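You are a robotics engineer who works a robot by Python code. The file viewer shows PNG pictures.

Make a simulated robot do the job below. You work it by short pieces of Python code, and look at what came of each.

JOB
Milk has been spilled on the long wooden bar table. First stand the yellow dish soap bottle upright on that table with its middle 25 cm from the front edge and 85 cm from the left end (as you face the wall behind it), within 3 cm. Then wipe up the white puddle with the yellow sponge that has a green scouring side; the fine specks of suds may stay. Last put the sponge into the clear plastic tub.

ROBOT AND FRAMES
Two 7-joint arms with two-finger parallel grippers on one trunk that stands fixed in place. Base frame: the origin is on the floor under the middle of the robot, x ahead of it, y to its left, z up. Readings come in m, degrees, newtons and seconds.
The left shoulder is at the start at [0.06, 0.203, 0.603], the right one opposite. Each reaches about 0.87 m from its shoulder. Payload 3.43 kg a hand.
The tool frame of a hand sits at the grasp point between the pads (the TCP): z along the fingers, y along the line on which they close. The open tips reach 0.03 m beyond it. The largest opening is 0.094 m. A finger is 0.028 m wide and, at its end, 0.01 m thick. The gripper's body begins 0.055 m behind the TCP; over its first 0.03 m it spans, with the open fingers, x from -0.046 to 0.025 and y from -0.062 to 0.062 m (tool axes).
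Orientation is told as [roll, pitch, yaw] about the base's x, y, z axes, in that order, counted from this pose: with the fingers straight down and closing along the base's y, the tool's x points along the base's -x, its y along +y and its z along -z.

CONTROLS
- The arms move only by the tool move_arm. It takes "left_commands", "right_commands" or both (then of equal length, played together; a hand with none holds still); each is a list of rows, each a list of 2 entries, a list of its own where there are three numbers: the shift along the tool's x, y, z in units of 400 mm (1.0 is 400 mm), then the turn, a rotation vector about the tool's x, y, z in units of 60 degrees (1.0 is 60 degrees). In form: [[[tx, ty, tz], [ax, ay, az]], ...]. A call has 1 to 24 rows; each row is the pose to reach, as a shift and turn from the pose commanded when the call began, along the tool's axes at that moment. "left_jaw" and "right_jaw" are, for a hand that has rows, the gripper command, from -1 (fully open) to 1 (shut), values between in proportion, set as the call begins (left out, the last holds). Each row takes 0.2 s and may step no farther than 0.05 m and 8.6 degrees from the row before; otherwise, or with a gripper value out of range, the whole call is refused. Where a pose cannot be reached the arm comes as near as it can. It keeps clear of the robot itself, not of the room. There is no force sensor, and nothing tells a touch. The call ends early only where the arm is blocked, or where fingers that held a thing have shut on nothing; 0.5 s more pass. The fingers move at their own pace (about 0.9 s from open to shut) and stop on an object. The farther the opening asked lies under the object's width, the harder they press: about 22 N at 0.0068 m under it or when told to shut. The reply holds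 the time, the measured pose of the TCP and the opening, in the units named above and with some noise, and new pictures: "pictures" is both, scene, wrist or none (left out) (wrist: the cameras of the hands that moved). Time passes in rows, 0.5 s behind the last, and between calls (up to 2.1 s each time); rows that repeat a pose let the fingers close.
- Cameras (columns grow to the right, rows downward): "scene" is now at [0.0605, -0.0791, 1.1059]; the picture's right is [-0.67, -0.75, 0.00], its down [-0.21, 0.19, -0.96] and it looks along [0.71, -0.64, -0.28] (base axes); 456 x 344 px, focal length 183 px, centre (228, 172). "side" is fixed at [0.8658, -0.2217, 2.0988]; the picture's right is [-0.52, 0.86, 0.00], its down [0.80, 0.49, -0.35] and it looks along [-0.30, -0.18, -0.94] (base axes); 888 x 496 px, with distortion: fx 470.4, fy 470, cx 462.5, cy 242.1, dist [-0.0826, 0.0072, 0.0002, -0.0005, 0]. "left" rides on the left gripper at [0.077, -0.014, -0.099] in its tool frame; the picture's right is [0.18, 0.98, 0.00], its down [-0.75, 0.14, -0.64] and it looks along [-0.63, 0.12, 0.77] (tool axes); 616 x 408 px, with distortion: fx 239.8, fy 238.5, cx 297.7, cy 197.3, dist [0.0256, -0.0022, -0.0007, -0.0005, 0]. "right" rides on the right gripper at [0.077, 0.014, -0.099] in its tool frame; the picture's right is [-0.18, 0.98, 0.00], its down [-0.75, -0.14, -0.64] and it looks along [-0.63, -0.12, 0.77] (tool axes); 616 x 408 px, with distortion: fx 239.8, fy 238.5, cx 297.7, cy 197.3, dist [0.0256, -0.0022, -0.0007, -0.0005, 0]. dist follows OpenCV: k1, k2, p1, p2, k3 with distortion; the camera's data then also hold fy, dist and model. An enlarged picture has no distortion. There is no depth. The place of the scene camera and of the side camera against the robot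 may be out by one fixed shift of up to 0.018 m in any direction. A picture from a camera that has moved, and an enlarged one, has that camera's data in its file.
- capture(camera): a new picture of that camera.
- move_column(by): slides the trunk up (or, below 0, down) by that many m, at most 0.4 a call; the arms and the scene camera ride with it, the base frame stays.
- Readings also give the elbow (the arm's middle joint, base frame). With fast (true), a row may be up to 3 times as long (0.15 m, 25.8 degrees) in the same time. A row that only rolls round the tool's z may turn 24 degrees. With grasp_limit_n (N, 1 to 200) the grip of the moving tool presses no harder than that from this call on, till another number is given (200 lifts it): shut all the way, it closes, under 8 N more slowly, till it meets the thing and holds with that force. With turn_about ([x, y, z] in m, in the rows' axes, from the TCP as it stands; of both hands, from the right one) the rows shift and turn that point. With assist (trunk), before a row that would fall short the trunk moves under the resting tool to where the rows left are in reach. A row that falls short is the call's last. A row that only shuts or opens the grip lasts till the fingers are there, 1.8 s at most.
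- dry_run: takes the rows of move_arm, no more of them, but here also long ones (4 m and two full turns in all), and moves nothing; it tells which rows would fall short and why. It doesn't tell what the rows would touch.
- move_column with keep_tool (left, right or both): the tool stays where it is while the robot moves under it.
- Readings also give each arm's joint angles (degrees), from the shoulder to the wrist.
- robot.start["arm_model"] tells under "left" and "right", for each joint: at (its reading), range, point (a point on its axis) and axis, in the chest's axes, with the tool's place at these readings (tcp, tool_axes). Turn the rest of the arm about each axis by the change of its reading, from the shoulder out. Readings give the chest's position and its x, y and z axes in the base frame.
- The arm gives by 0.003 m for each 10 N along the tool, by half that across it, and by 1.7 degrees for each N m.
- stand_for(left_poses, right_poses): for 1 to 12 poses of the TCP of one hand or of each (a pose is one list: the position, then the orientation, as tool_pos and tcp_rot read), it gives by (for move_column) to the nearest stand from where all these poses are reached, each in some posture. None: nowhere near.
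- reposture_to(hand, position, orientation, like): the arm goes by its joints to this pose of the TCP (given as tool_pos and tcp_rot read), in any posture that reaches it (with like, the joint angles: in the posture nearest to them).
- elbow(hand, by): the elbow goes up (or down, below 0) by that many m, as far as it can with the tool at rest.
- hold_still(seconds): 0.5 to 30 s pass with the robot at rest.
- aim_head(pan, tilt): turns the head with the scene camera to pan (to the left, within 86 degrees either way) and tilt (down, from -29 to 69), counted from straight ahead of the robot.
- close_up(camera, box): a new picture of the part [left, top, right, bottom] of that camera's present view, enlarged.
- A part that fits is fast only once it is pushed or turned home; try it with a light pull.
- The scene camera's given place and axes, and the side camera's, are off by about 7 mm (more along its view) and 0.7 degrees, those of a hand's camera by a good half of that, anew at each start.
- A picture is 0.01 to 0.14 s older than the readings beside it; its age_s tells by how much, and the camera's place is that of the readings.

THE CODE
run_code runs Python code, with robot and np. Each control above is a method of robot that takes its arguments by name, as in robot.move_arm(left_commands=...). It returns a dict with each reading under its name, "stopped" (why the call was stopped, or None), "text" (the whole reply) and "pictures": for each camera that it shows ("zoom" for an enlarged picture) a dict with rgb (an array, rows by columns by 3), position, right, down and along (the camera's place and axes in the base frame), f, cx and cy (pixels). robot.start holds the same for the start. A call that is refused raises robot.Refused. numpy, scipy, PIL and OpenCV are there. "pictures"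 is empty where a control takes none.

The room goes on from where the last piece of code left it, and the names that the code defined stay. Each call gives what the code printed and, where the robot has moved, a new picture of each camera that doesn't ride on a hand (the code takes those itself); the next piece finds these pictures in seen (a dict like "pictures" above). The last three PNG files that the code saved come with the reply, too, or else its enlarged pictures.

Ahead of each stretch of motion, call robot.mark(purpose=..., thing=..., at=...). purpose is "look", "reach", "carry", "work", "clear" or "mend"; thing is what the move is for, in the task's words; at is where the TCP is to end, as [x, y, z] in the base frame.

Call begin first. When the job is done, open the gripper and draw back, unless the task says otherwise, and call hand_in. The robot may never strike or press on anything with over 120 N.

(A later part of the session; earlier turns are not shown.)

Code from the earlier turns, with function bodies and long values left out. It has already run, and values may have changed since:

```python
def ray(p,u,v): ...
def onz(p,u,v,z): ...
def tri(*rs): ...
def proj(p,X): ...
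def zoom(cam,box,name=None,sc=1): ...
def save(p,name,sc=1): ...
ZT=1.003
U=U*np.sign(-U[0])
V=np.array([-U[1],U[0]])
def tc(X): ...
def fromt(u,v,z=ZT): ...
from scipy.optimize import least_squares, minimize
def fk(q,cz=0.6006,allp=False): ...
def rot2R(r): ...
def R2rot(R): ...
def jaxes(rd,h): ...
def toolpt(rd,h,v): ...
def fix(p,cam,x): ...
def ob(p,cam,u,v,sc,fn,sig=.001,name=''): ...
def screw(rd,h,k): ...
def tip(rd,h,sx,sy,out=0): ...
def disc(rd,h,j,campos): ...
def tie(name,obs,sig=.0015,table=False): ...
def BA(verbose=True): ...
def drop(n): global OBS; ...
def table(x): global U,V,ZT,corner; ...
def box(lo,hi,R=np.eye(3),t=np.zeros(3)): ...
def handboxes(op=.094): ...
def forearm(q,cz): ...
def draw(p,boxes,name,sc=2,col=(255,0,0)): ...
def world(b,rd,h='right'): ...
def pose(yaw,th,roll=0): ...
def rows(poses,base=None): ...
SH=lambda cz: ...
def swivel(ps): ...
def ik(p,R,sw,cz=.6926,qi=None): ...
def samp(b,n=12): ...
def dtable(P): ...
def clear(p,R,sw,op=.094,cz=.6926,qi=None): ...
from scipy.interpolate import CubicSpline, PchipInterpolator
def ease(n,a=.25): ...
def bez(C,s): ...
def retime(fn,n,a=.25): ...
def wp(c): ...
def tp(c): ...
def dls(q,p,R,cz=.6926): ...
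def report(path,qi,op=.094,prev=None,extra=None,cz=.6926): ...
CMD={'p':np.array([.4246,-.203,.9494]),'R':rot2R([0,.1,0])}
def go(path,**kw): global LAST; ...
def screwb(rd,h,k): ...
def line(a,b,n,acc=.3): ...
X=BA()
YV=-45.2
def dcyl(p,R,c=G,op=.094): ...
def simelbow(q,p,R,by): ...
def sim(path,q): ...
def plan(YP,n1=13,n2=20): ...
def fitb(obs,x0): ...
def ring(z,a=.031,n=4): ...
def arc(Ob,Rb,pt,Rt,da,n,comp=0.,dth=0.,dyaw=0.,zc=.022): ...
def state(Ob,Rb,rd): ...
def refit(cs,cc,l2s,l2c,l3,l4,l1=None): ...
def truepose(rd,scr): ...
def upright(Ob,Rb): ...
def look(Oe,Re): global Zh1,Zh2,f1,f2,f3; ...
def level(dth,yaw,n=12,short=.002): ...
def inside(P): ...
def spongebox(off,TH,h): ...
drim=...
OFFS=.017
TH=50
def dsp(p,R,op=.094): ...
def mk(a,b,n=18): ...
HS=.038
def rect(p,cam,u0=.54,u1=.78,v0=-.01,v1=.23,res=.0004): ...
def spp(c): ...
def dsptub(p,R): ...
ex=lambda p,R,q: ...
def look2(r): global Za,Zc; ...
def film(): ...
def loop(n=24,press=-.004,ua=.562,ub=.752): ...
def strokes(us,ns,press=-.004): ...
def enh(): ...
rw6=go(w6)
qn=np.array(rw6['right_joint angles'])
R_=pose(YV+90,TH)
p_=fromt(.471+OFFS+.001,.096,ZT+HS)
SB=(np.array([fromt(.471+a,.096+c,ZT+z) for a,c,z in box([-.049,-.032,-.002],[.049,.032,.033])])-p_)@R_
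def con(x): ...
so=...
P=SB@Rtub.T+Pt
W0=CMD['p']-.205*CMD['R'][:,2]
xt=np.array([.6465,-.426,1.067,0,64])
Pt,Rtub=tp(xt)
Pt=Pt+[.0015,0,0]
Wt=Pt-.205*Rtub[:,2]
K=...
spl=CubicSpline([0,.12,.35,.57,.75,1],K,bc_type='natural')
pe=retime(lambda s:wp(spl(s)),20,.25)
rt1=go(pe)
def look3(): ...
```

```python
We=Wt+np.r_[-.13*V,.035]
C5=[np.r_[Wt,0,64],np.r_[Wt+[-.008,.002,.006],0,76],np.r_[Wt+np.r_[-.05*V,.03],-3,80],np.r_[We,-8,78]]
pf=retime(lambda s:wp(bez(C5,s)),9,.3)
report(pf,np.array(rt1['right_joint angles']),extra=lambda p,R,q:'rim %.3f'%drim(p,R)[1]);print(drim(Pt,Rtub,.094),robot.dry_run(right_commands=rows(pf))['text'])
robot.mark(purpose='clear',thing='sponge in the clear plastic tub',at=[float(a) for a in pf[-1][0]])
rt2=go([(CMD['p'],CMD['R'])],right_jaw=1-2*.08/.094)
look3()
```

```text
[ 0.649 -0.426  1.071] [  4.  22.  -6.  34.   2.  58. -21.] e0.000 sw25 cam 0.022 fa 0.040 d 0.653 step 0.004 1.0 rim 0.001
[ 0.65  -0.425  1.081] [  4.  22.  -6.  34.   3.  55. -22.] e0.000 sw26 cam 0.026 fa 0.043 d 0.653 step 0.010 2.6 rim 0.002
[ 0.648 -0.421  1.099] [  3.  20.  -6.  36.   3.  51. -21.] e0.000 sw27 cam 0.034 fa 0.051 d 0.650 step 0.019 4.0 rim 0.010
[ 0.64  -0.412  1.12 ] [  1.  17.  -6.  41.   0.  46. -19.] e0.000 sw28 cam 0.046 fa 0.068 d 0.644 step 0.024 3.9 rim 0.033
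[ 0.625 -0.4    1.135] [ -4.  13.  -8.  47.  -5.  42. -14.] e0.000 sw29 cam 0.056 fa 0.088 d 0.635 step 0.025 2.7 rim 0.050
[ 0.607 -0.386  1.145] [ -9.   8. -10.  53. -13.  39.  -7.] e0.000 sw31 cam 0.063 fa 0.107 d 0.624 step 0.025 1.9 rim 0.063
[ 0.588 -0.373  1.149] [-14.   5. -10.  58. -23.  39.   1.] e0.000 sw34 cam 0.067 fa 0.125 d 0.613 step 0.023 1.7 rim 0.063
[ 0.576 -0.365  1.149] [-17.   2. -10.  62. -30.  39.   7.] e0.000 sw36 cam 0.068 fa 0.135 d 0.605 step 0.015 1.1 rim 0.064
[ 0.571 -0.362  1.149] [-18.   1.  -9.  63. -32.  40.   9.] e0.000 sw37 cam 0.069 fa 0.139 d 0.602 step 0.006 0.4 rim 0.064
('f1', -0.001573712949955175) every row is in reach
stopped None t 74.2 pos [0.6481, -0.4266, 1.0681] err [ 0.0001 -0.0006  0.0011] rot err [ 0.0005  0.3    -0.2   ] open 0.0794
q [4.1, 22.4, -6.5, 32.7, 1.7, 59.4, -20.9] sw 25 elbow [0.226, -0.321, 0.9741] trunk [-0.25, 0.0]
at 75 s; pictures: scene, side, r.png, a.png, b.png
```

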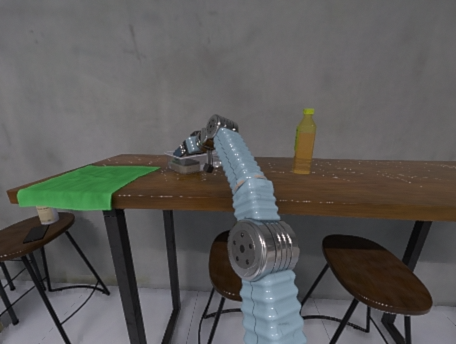

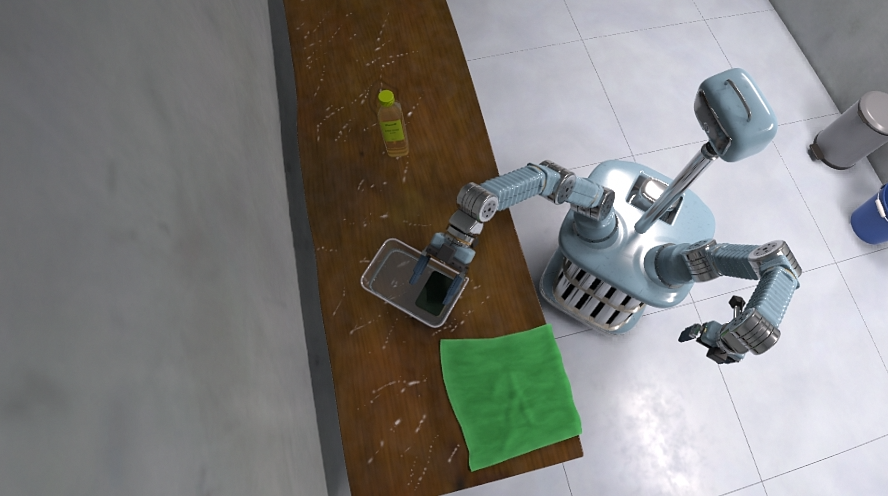

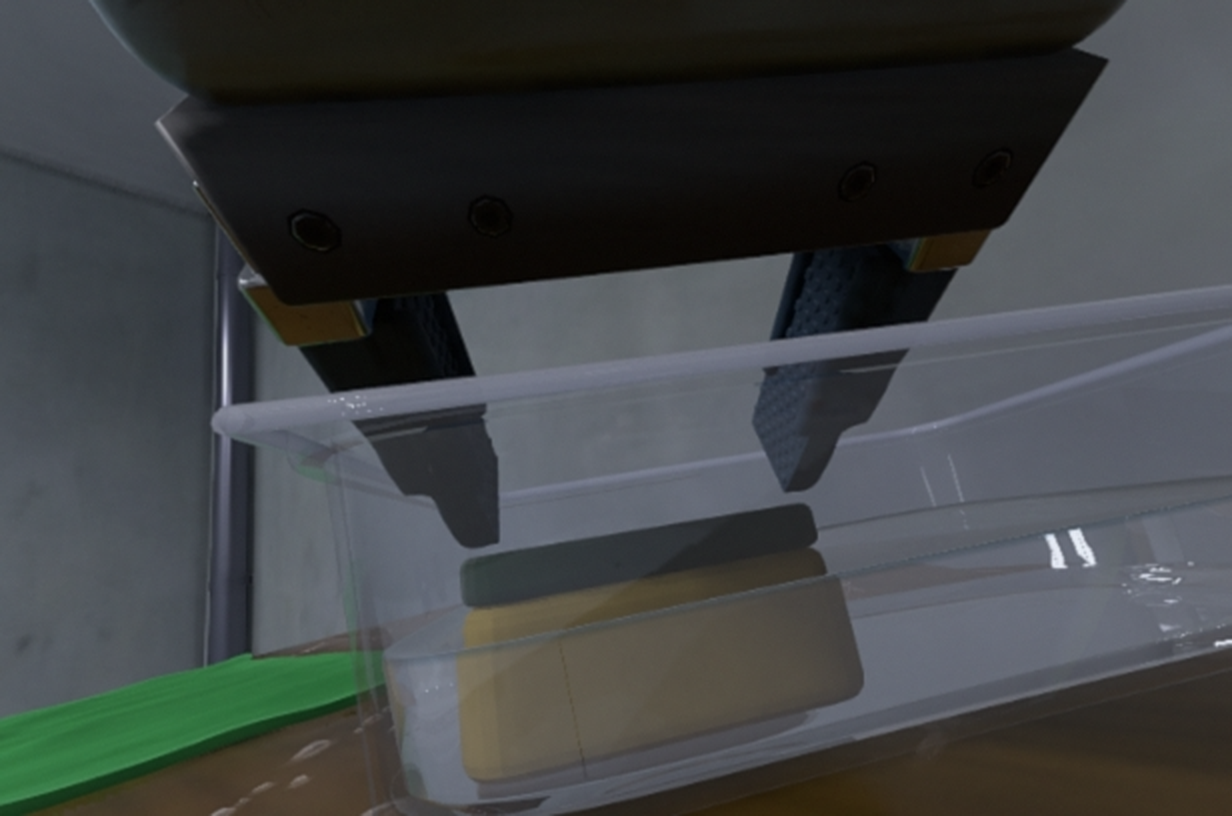

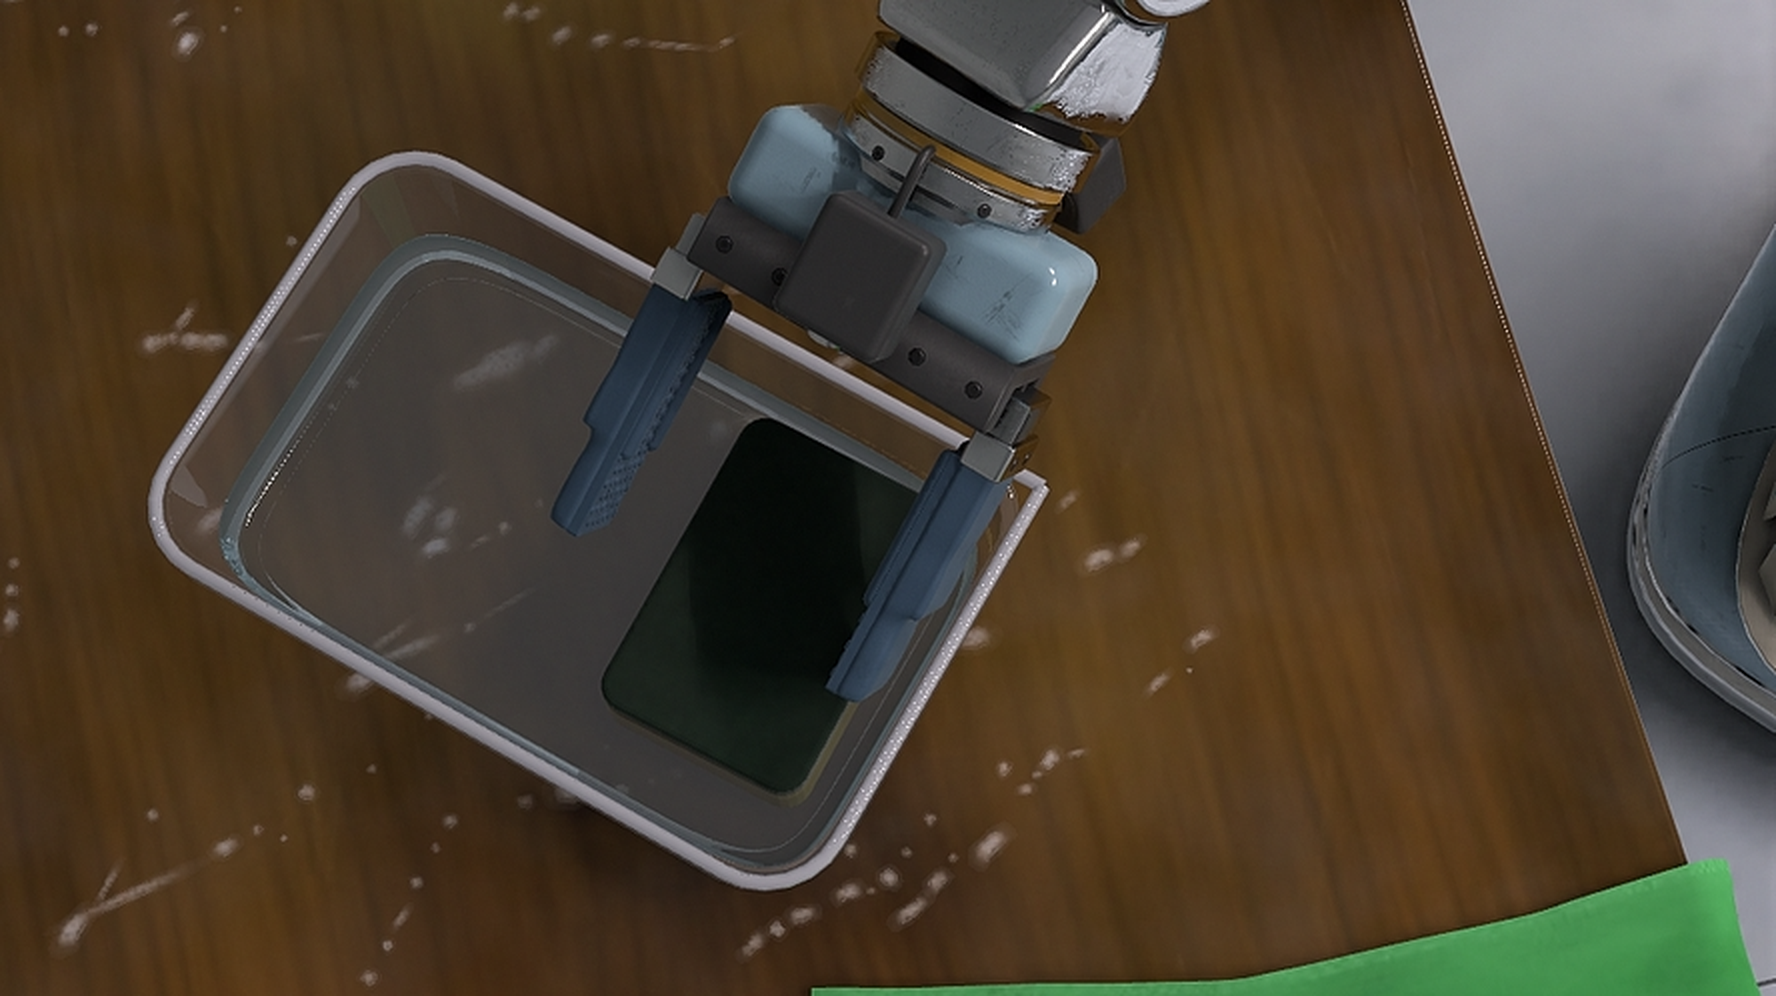

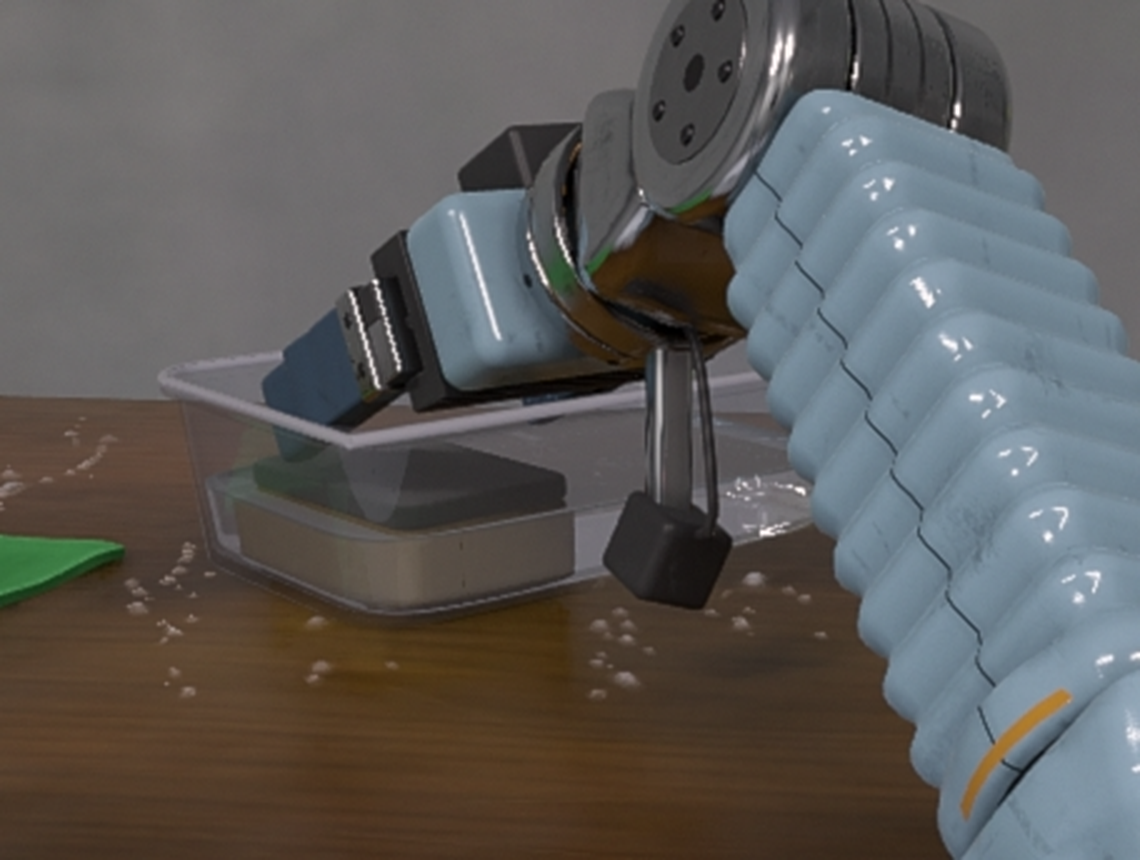

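```python
We=Wt+np.r_[-.20*V,.045]
C5=[np.r_[Wt,0,64],np.r_[Wt+[-.008,-.001,.005],-1.5,77],np.r_[Wt+np.r_[-.04*V,.03],-4,82],np.r_[We,-8,78]]
pf=retime(lambda s:wp(bez(C5,s)),11,.3)
report(pf,np.array(rt2['right_joint angles']),op=.08,extra=lambda p,R,q:'rim %.3f'%drim(p,R,.08)[1])
d=robot.dry_run(right_commands=rows(pf));print(d['text'])
if d['text'].startswith('every row') and min(drim(p,R,.08)[1] for p,R in pf)>.005:
    robot.mark(purpose='clear',thing='sponge in the clear plastic tub',at=[float(a) for a in pf[-1][0]])
    rf=go(pf)
    Ze1=zoom('side',[330,75,560,335],'a.png',2);Ze2=zoom('scene',[150,90,330,225],'b.png',3);save(enh(),'r.png',1.3)
```

```text
[ 0.649 -0.426  1.071] [  4.  22.  -6.  34.   2.  58. -21.] e0.000 sw25 cam 0.022 fa 0.040 d 0.653 step 0.004 1.0 rim 0.006
[ 0.65  -0.427  1.081] [  4.  22.  -6.  34.   3.  55. -21.] e0.000 sw25 cam 0.026 fa 0.042 d 0.653 step 0.010 2.6 rim 0.012
[ 0.65  -0.425  1.099] [  4.  20.  -6.  36.   3.  51. -21.] e0.000 sw26 cam 0.033 fa 0.049 d 0.651 step 0.018 4.1 rim 0.015
[ 0.64  -0.415  1.123] [  0.  16.  -7.  41.  -0.  45. -19.] e0.000 sw28 cam 0.047 fa 0.068 d 0.644 step 0.028 4.7 rim 0.036
[ 0.621 -0.399  1.139] [ -5.  11.  -8.  48.  -6.  40. -13.] e0.000 sw30 cam 0.058 fa 0.092 d 0.632 step 0.030 2.6 rim 0.054
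[ 0.6   -0.38   1.149] [-11.   7. -10.  55. -16.  38.  -5.] e0.000 sw32 cam 0.065 fa 0.114 d 0.619 step 0.030 1.4 rim 0.066
[ 0.578 -0.361  1.154] [-16.   3.  -9.  61. -26.  38.   4.] e0.000 sw36 cam 0.071 fa 0.134 d 0.607 step 0.030 1.0 rim 0.069
[ 0.556 -0.341  1.158] [-20.  -1.  -7.  66. -37.  40.  13.] e0.000 sw39 cam 0.075 fa 0.152 d 0.594 step 0.030 1.0 rim 0.075
[ 0.537 -0.326  1.159] [-22.  -4.  -5.  69. -44.  43.  19.] e0.000 sw42 cam 0.082 fa 0.167 d 0.585 step 0.024 0.8 rim 0.083
[ 0.526 -0.316  1.159] [-22.  -5.  -3.  71. -47.  44.  23.] e0.000 sw43 cam 0.089 fa 0.176 d 0.580 step 0.015 0.5 rim 0.090
[ 0.521 -0.312  1.159] [-23.  -6.  -2.  72. -49.  45.  24.] e0.000 sw43 cam 0.093 fa 0.179 d 0.577 step 0.006 0.2 rim 0.093
every row is in reach
stopped None t 77.0 pos [0.5216, -0.3127, 1.1611] err [ 0.0002 -0.0008  0.0019] rot err [-0.2272 -0.4742  0.1168] open 0.0802
q [-22.6, -5.6, -1.6, 71.9, -48.8, 44.8, 23.7] sw 43 elbow [0.0635, -0.32, 1.0195] trunk [-0.25, 0.0]
at 77 s; pictures: scene, side, a.png, b.png, r.png
```

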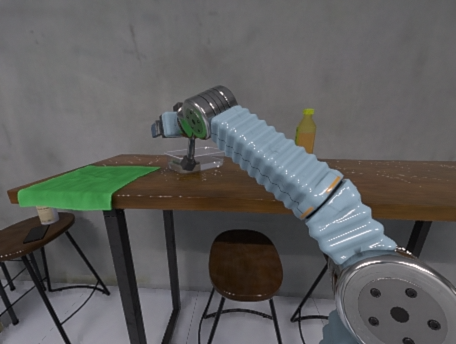

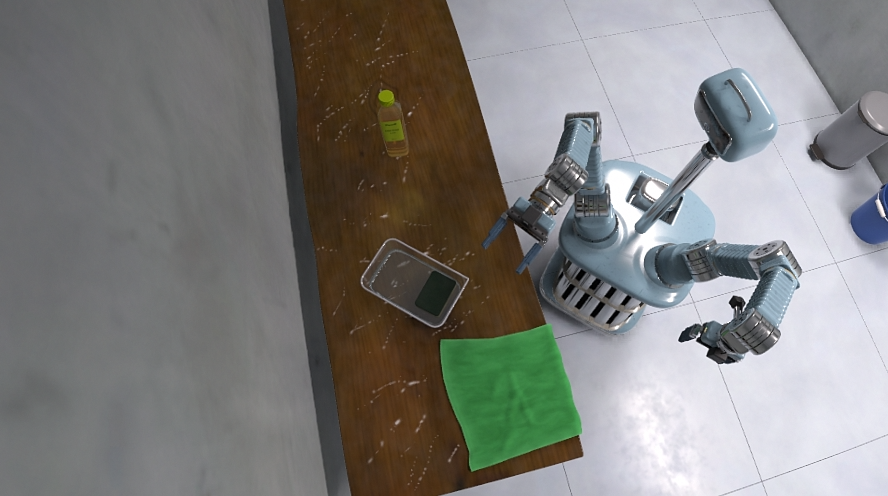

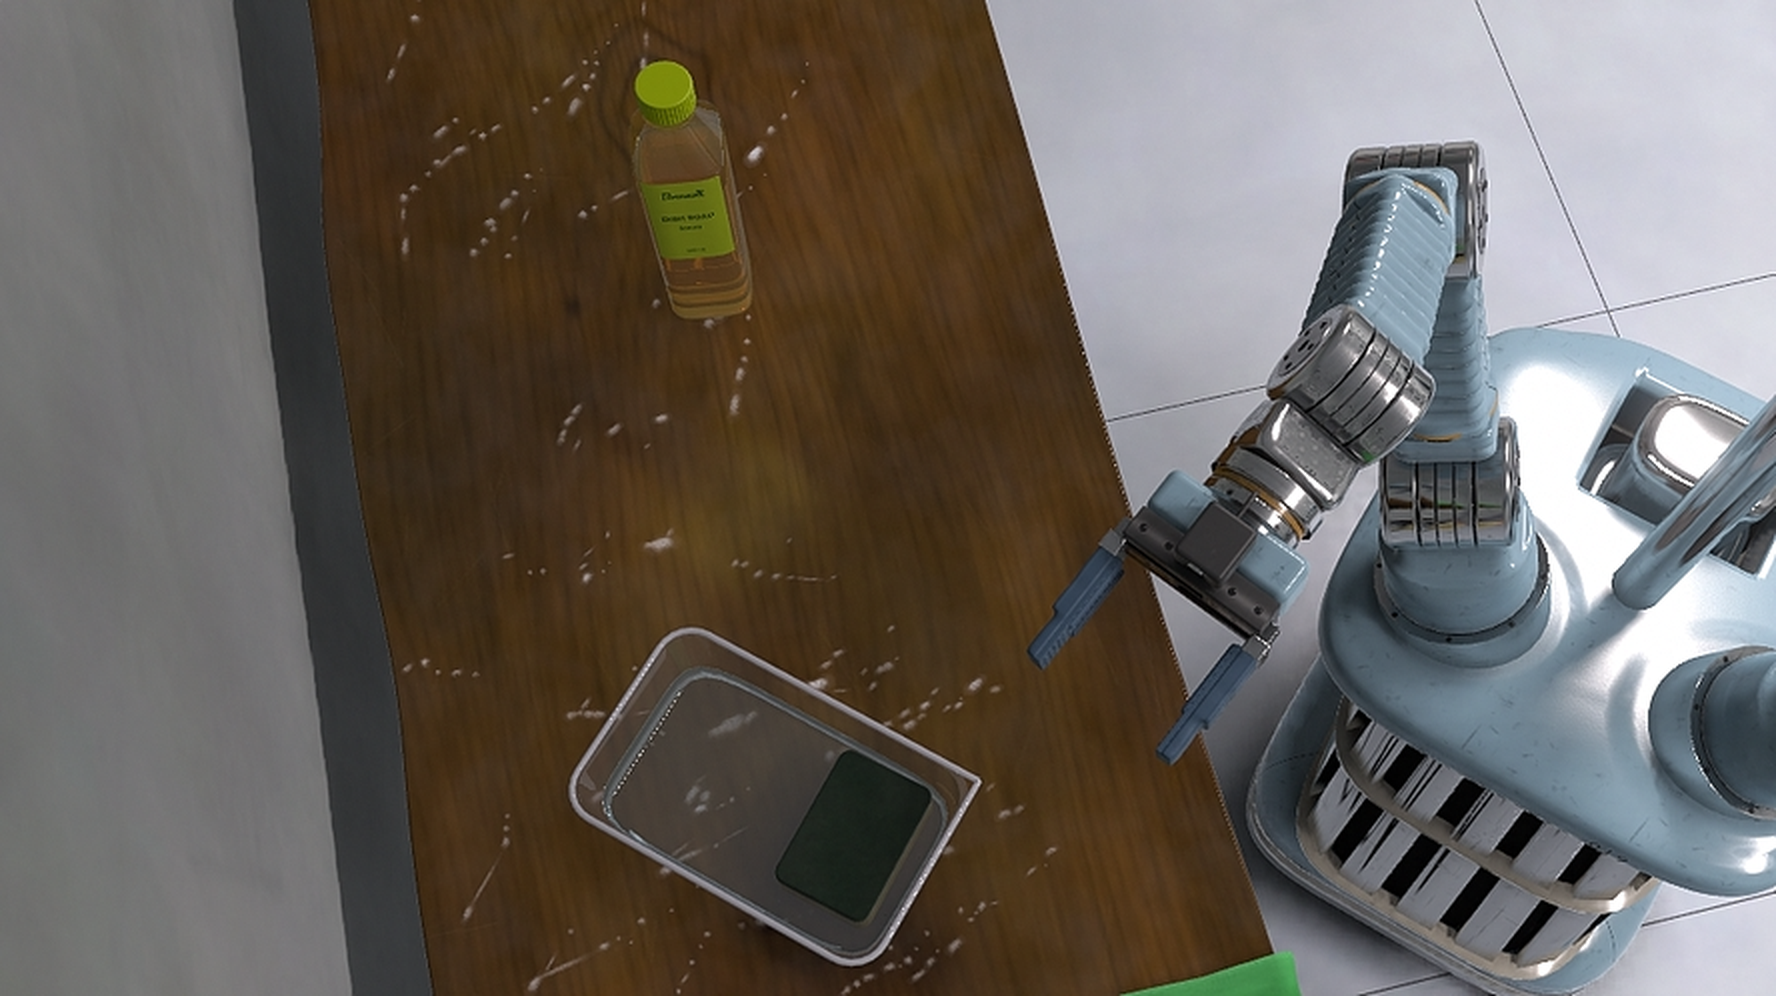

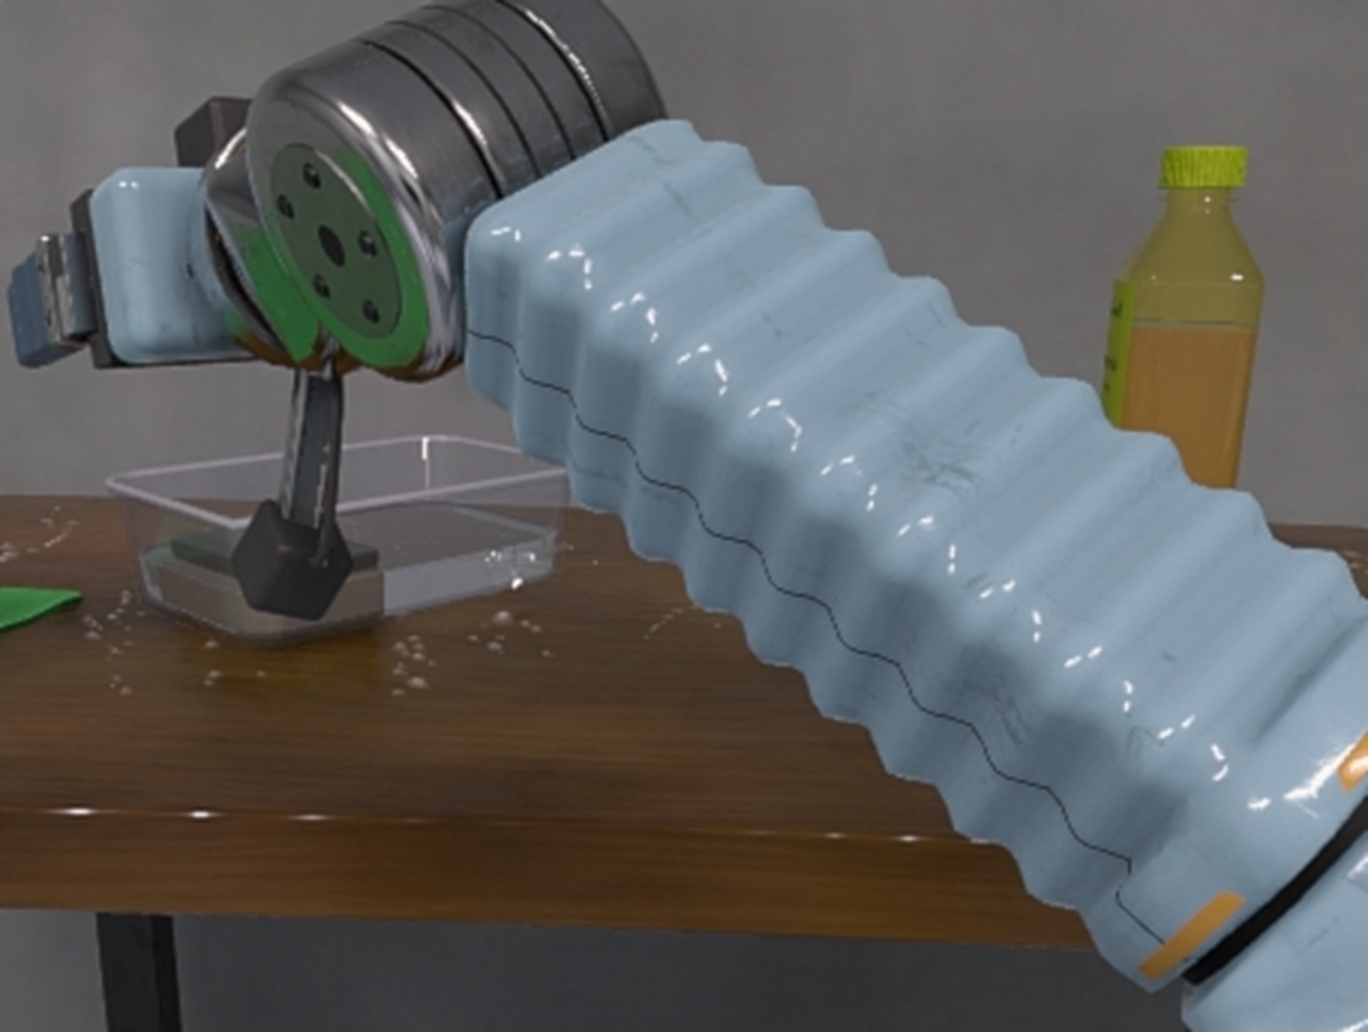

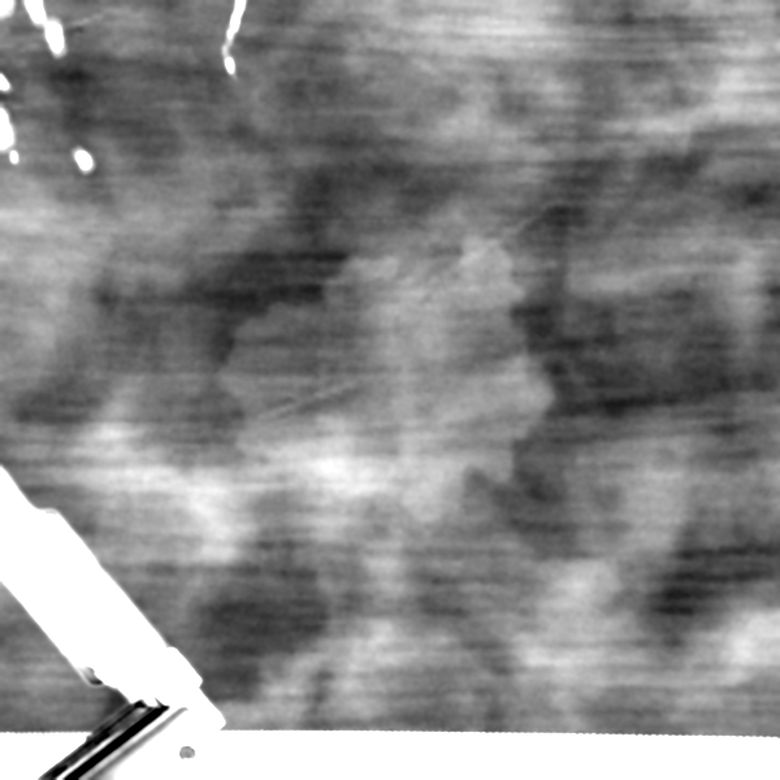

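```python
c,e=tri(ray(fix(Ze1,'side',X),664/2,85/2),ray(fix(Ze2,'scene',X),1206/3,148/3));print(c,e,tc(c))
print('tub corner shift',onz(fix(Ze1,'side',X),978/2,780/2,X['tubc'][2])-X['tubc'])
```

```text
[ 0.368  -0.7261  1.2227] [0.0003, 0.0003] [0.8516 0.2476]
tub corner shift [0.0006 0.0004 0.    ]
at 77 s; pictures: none, as the robot has not moved
```

Request:
hand_in()

```text
Handed in.
```

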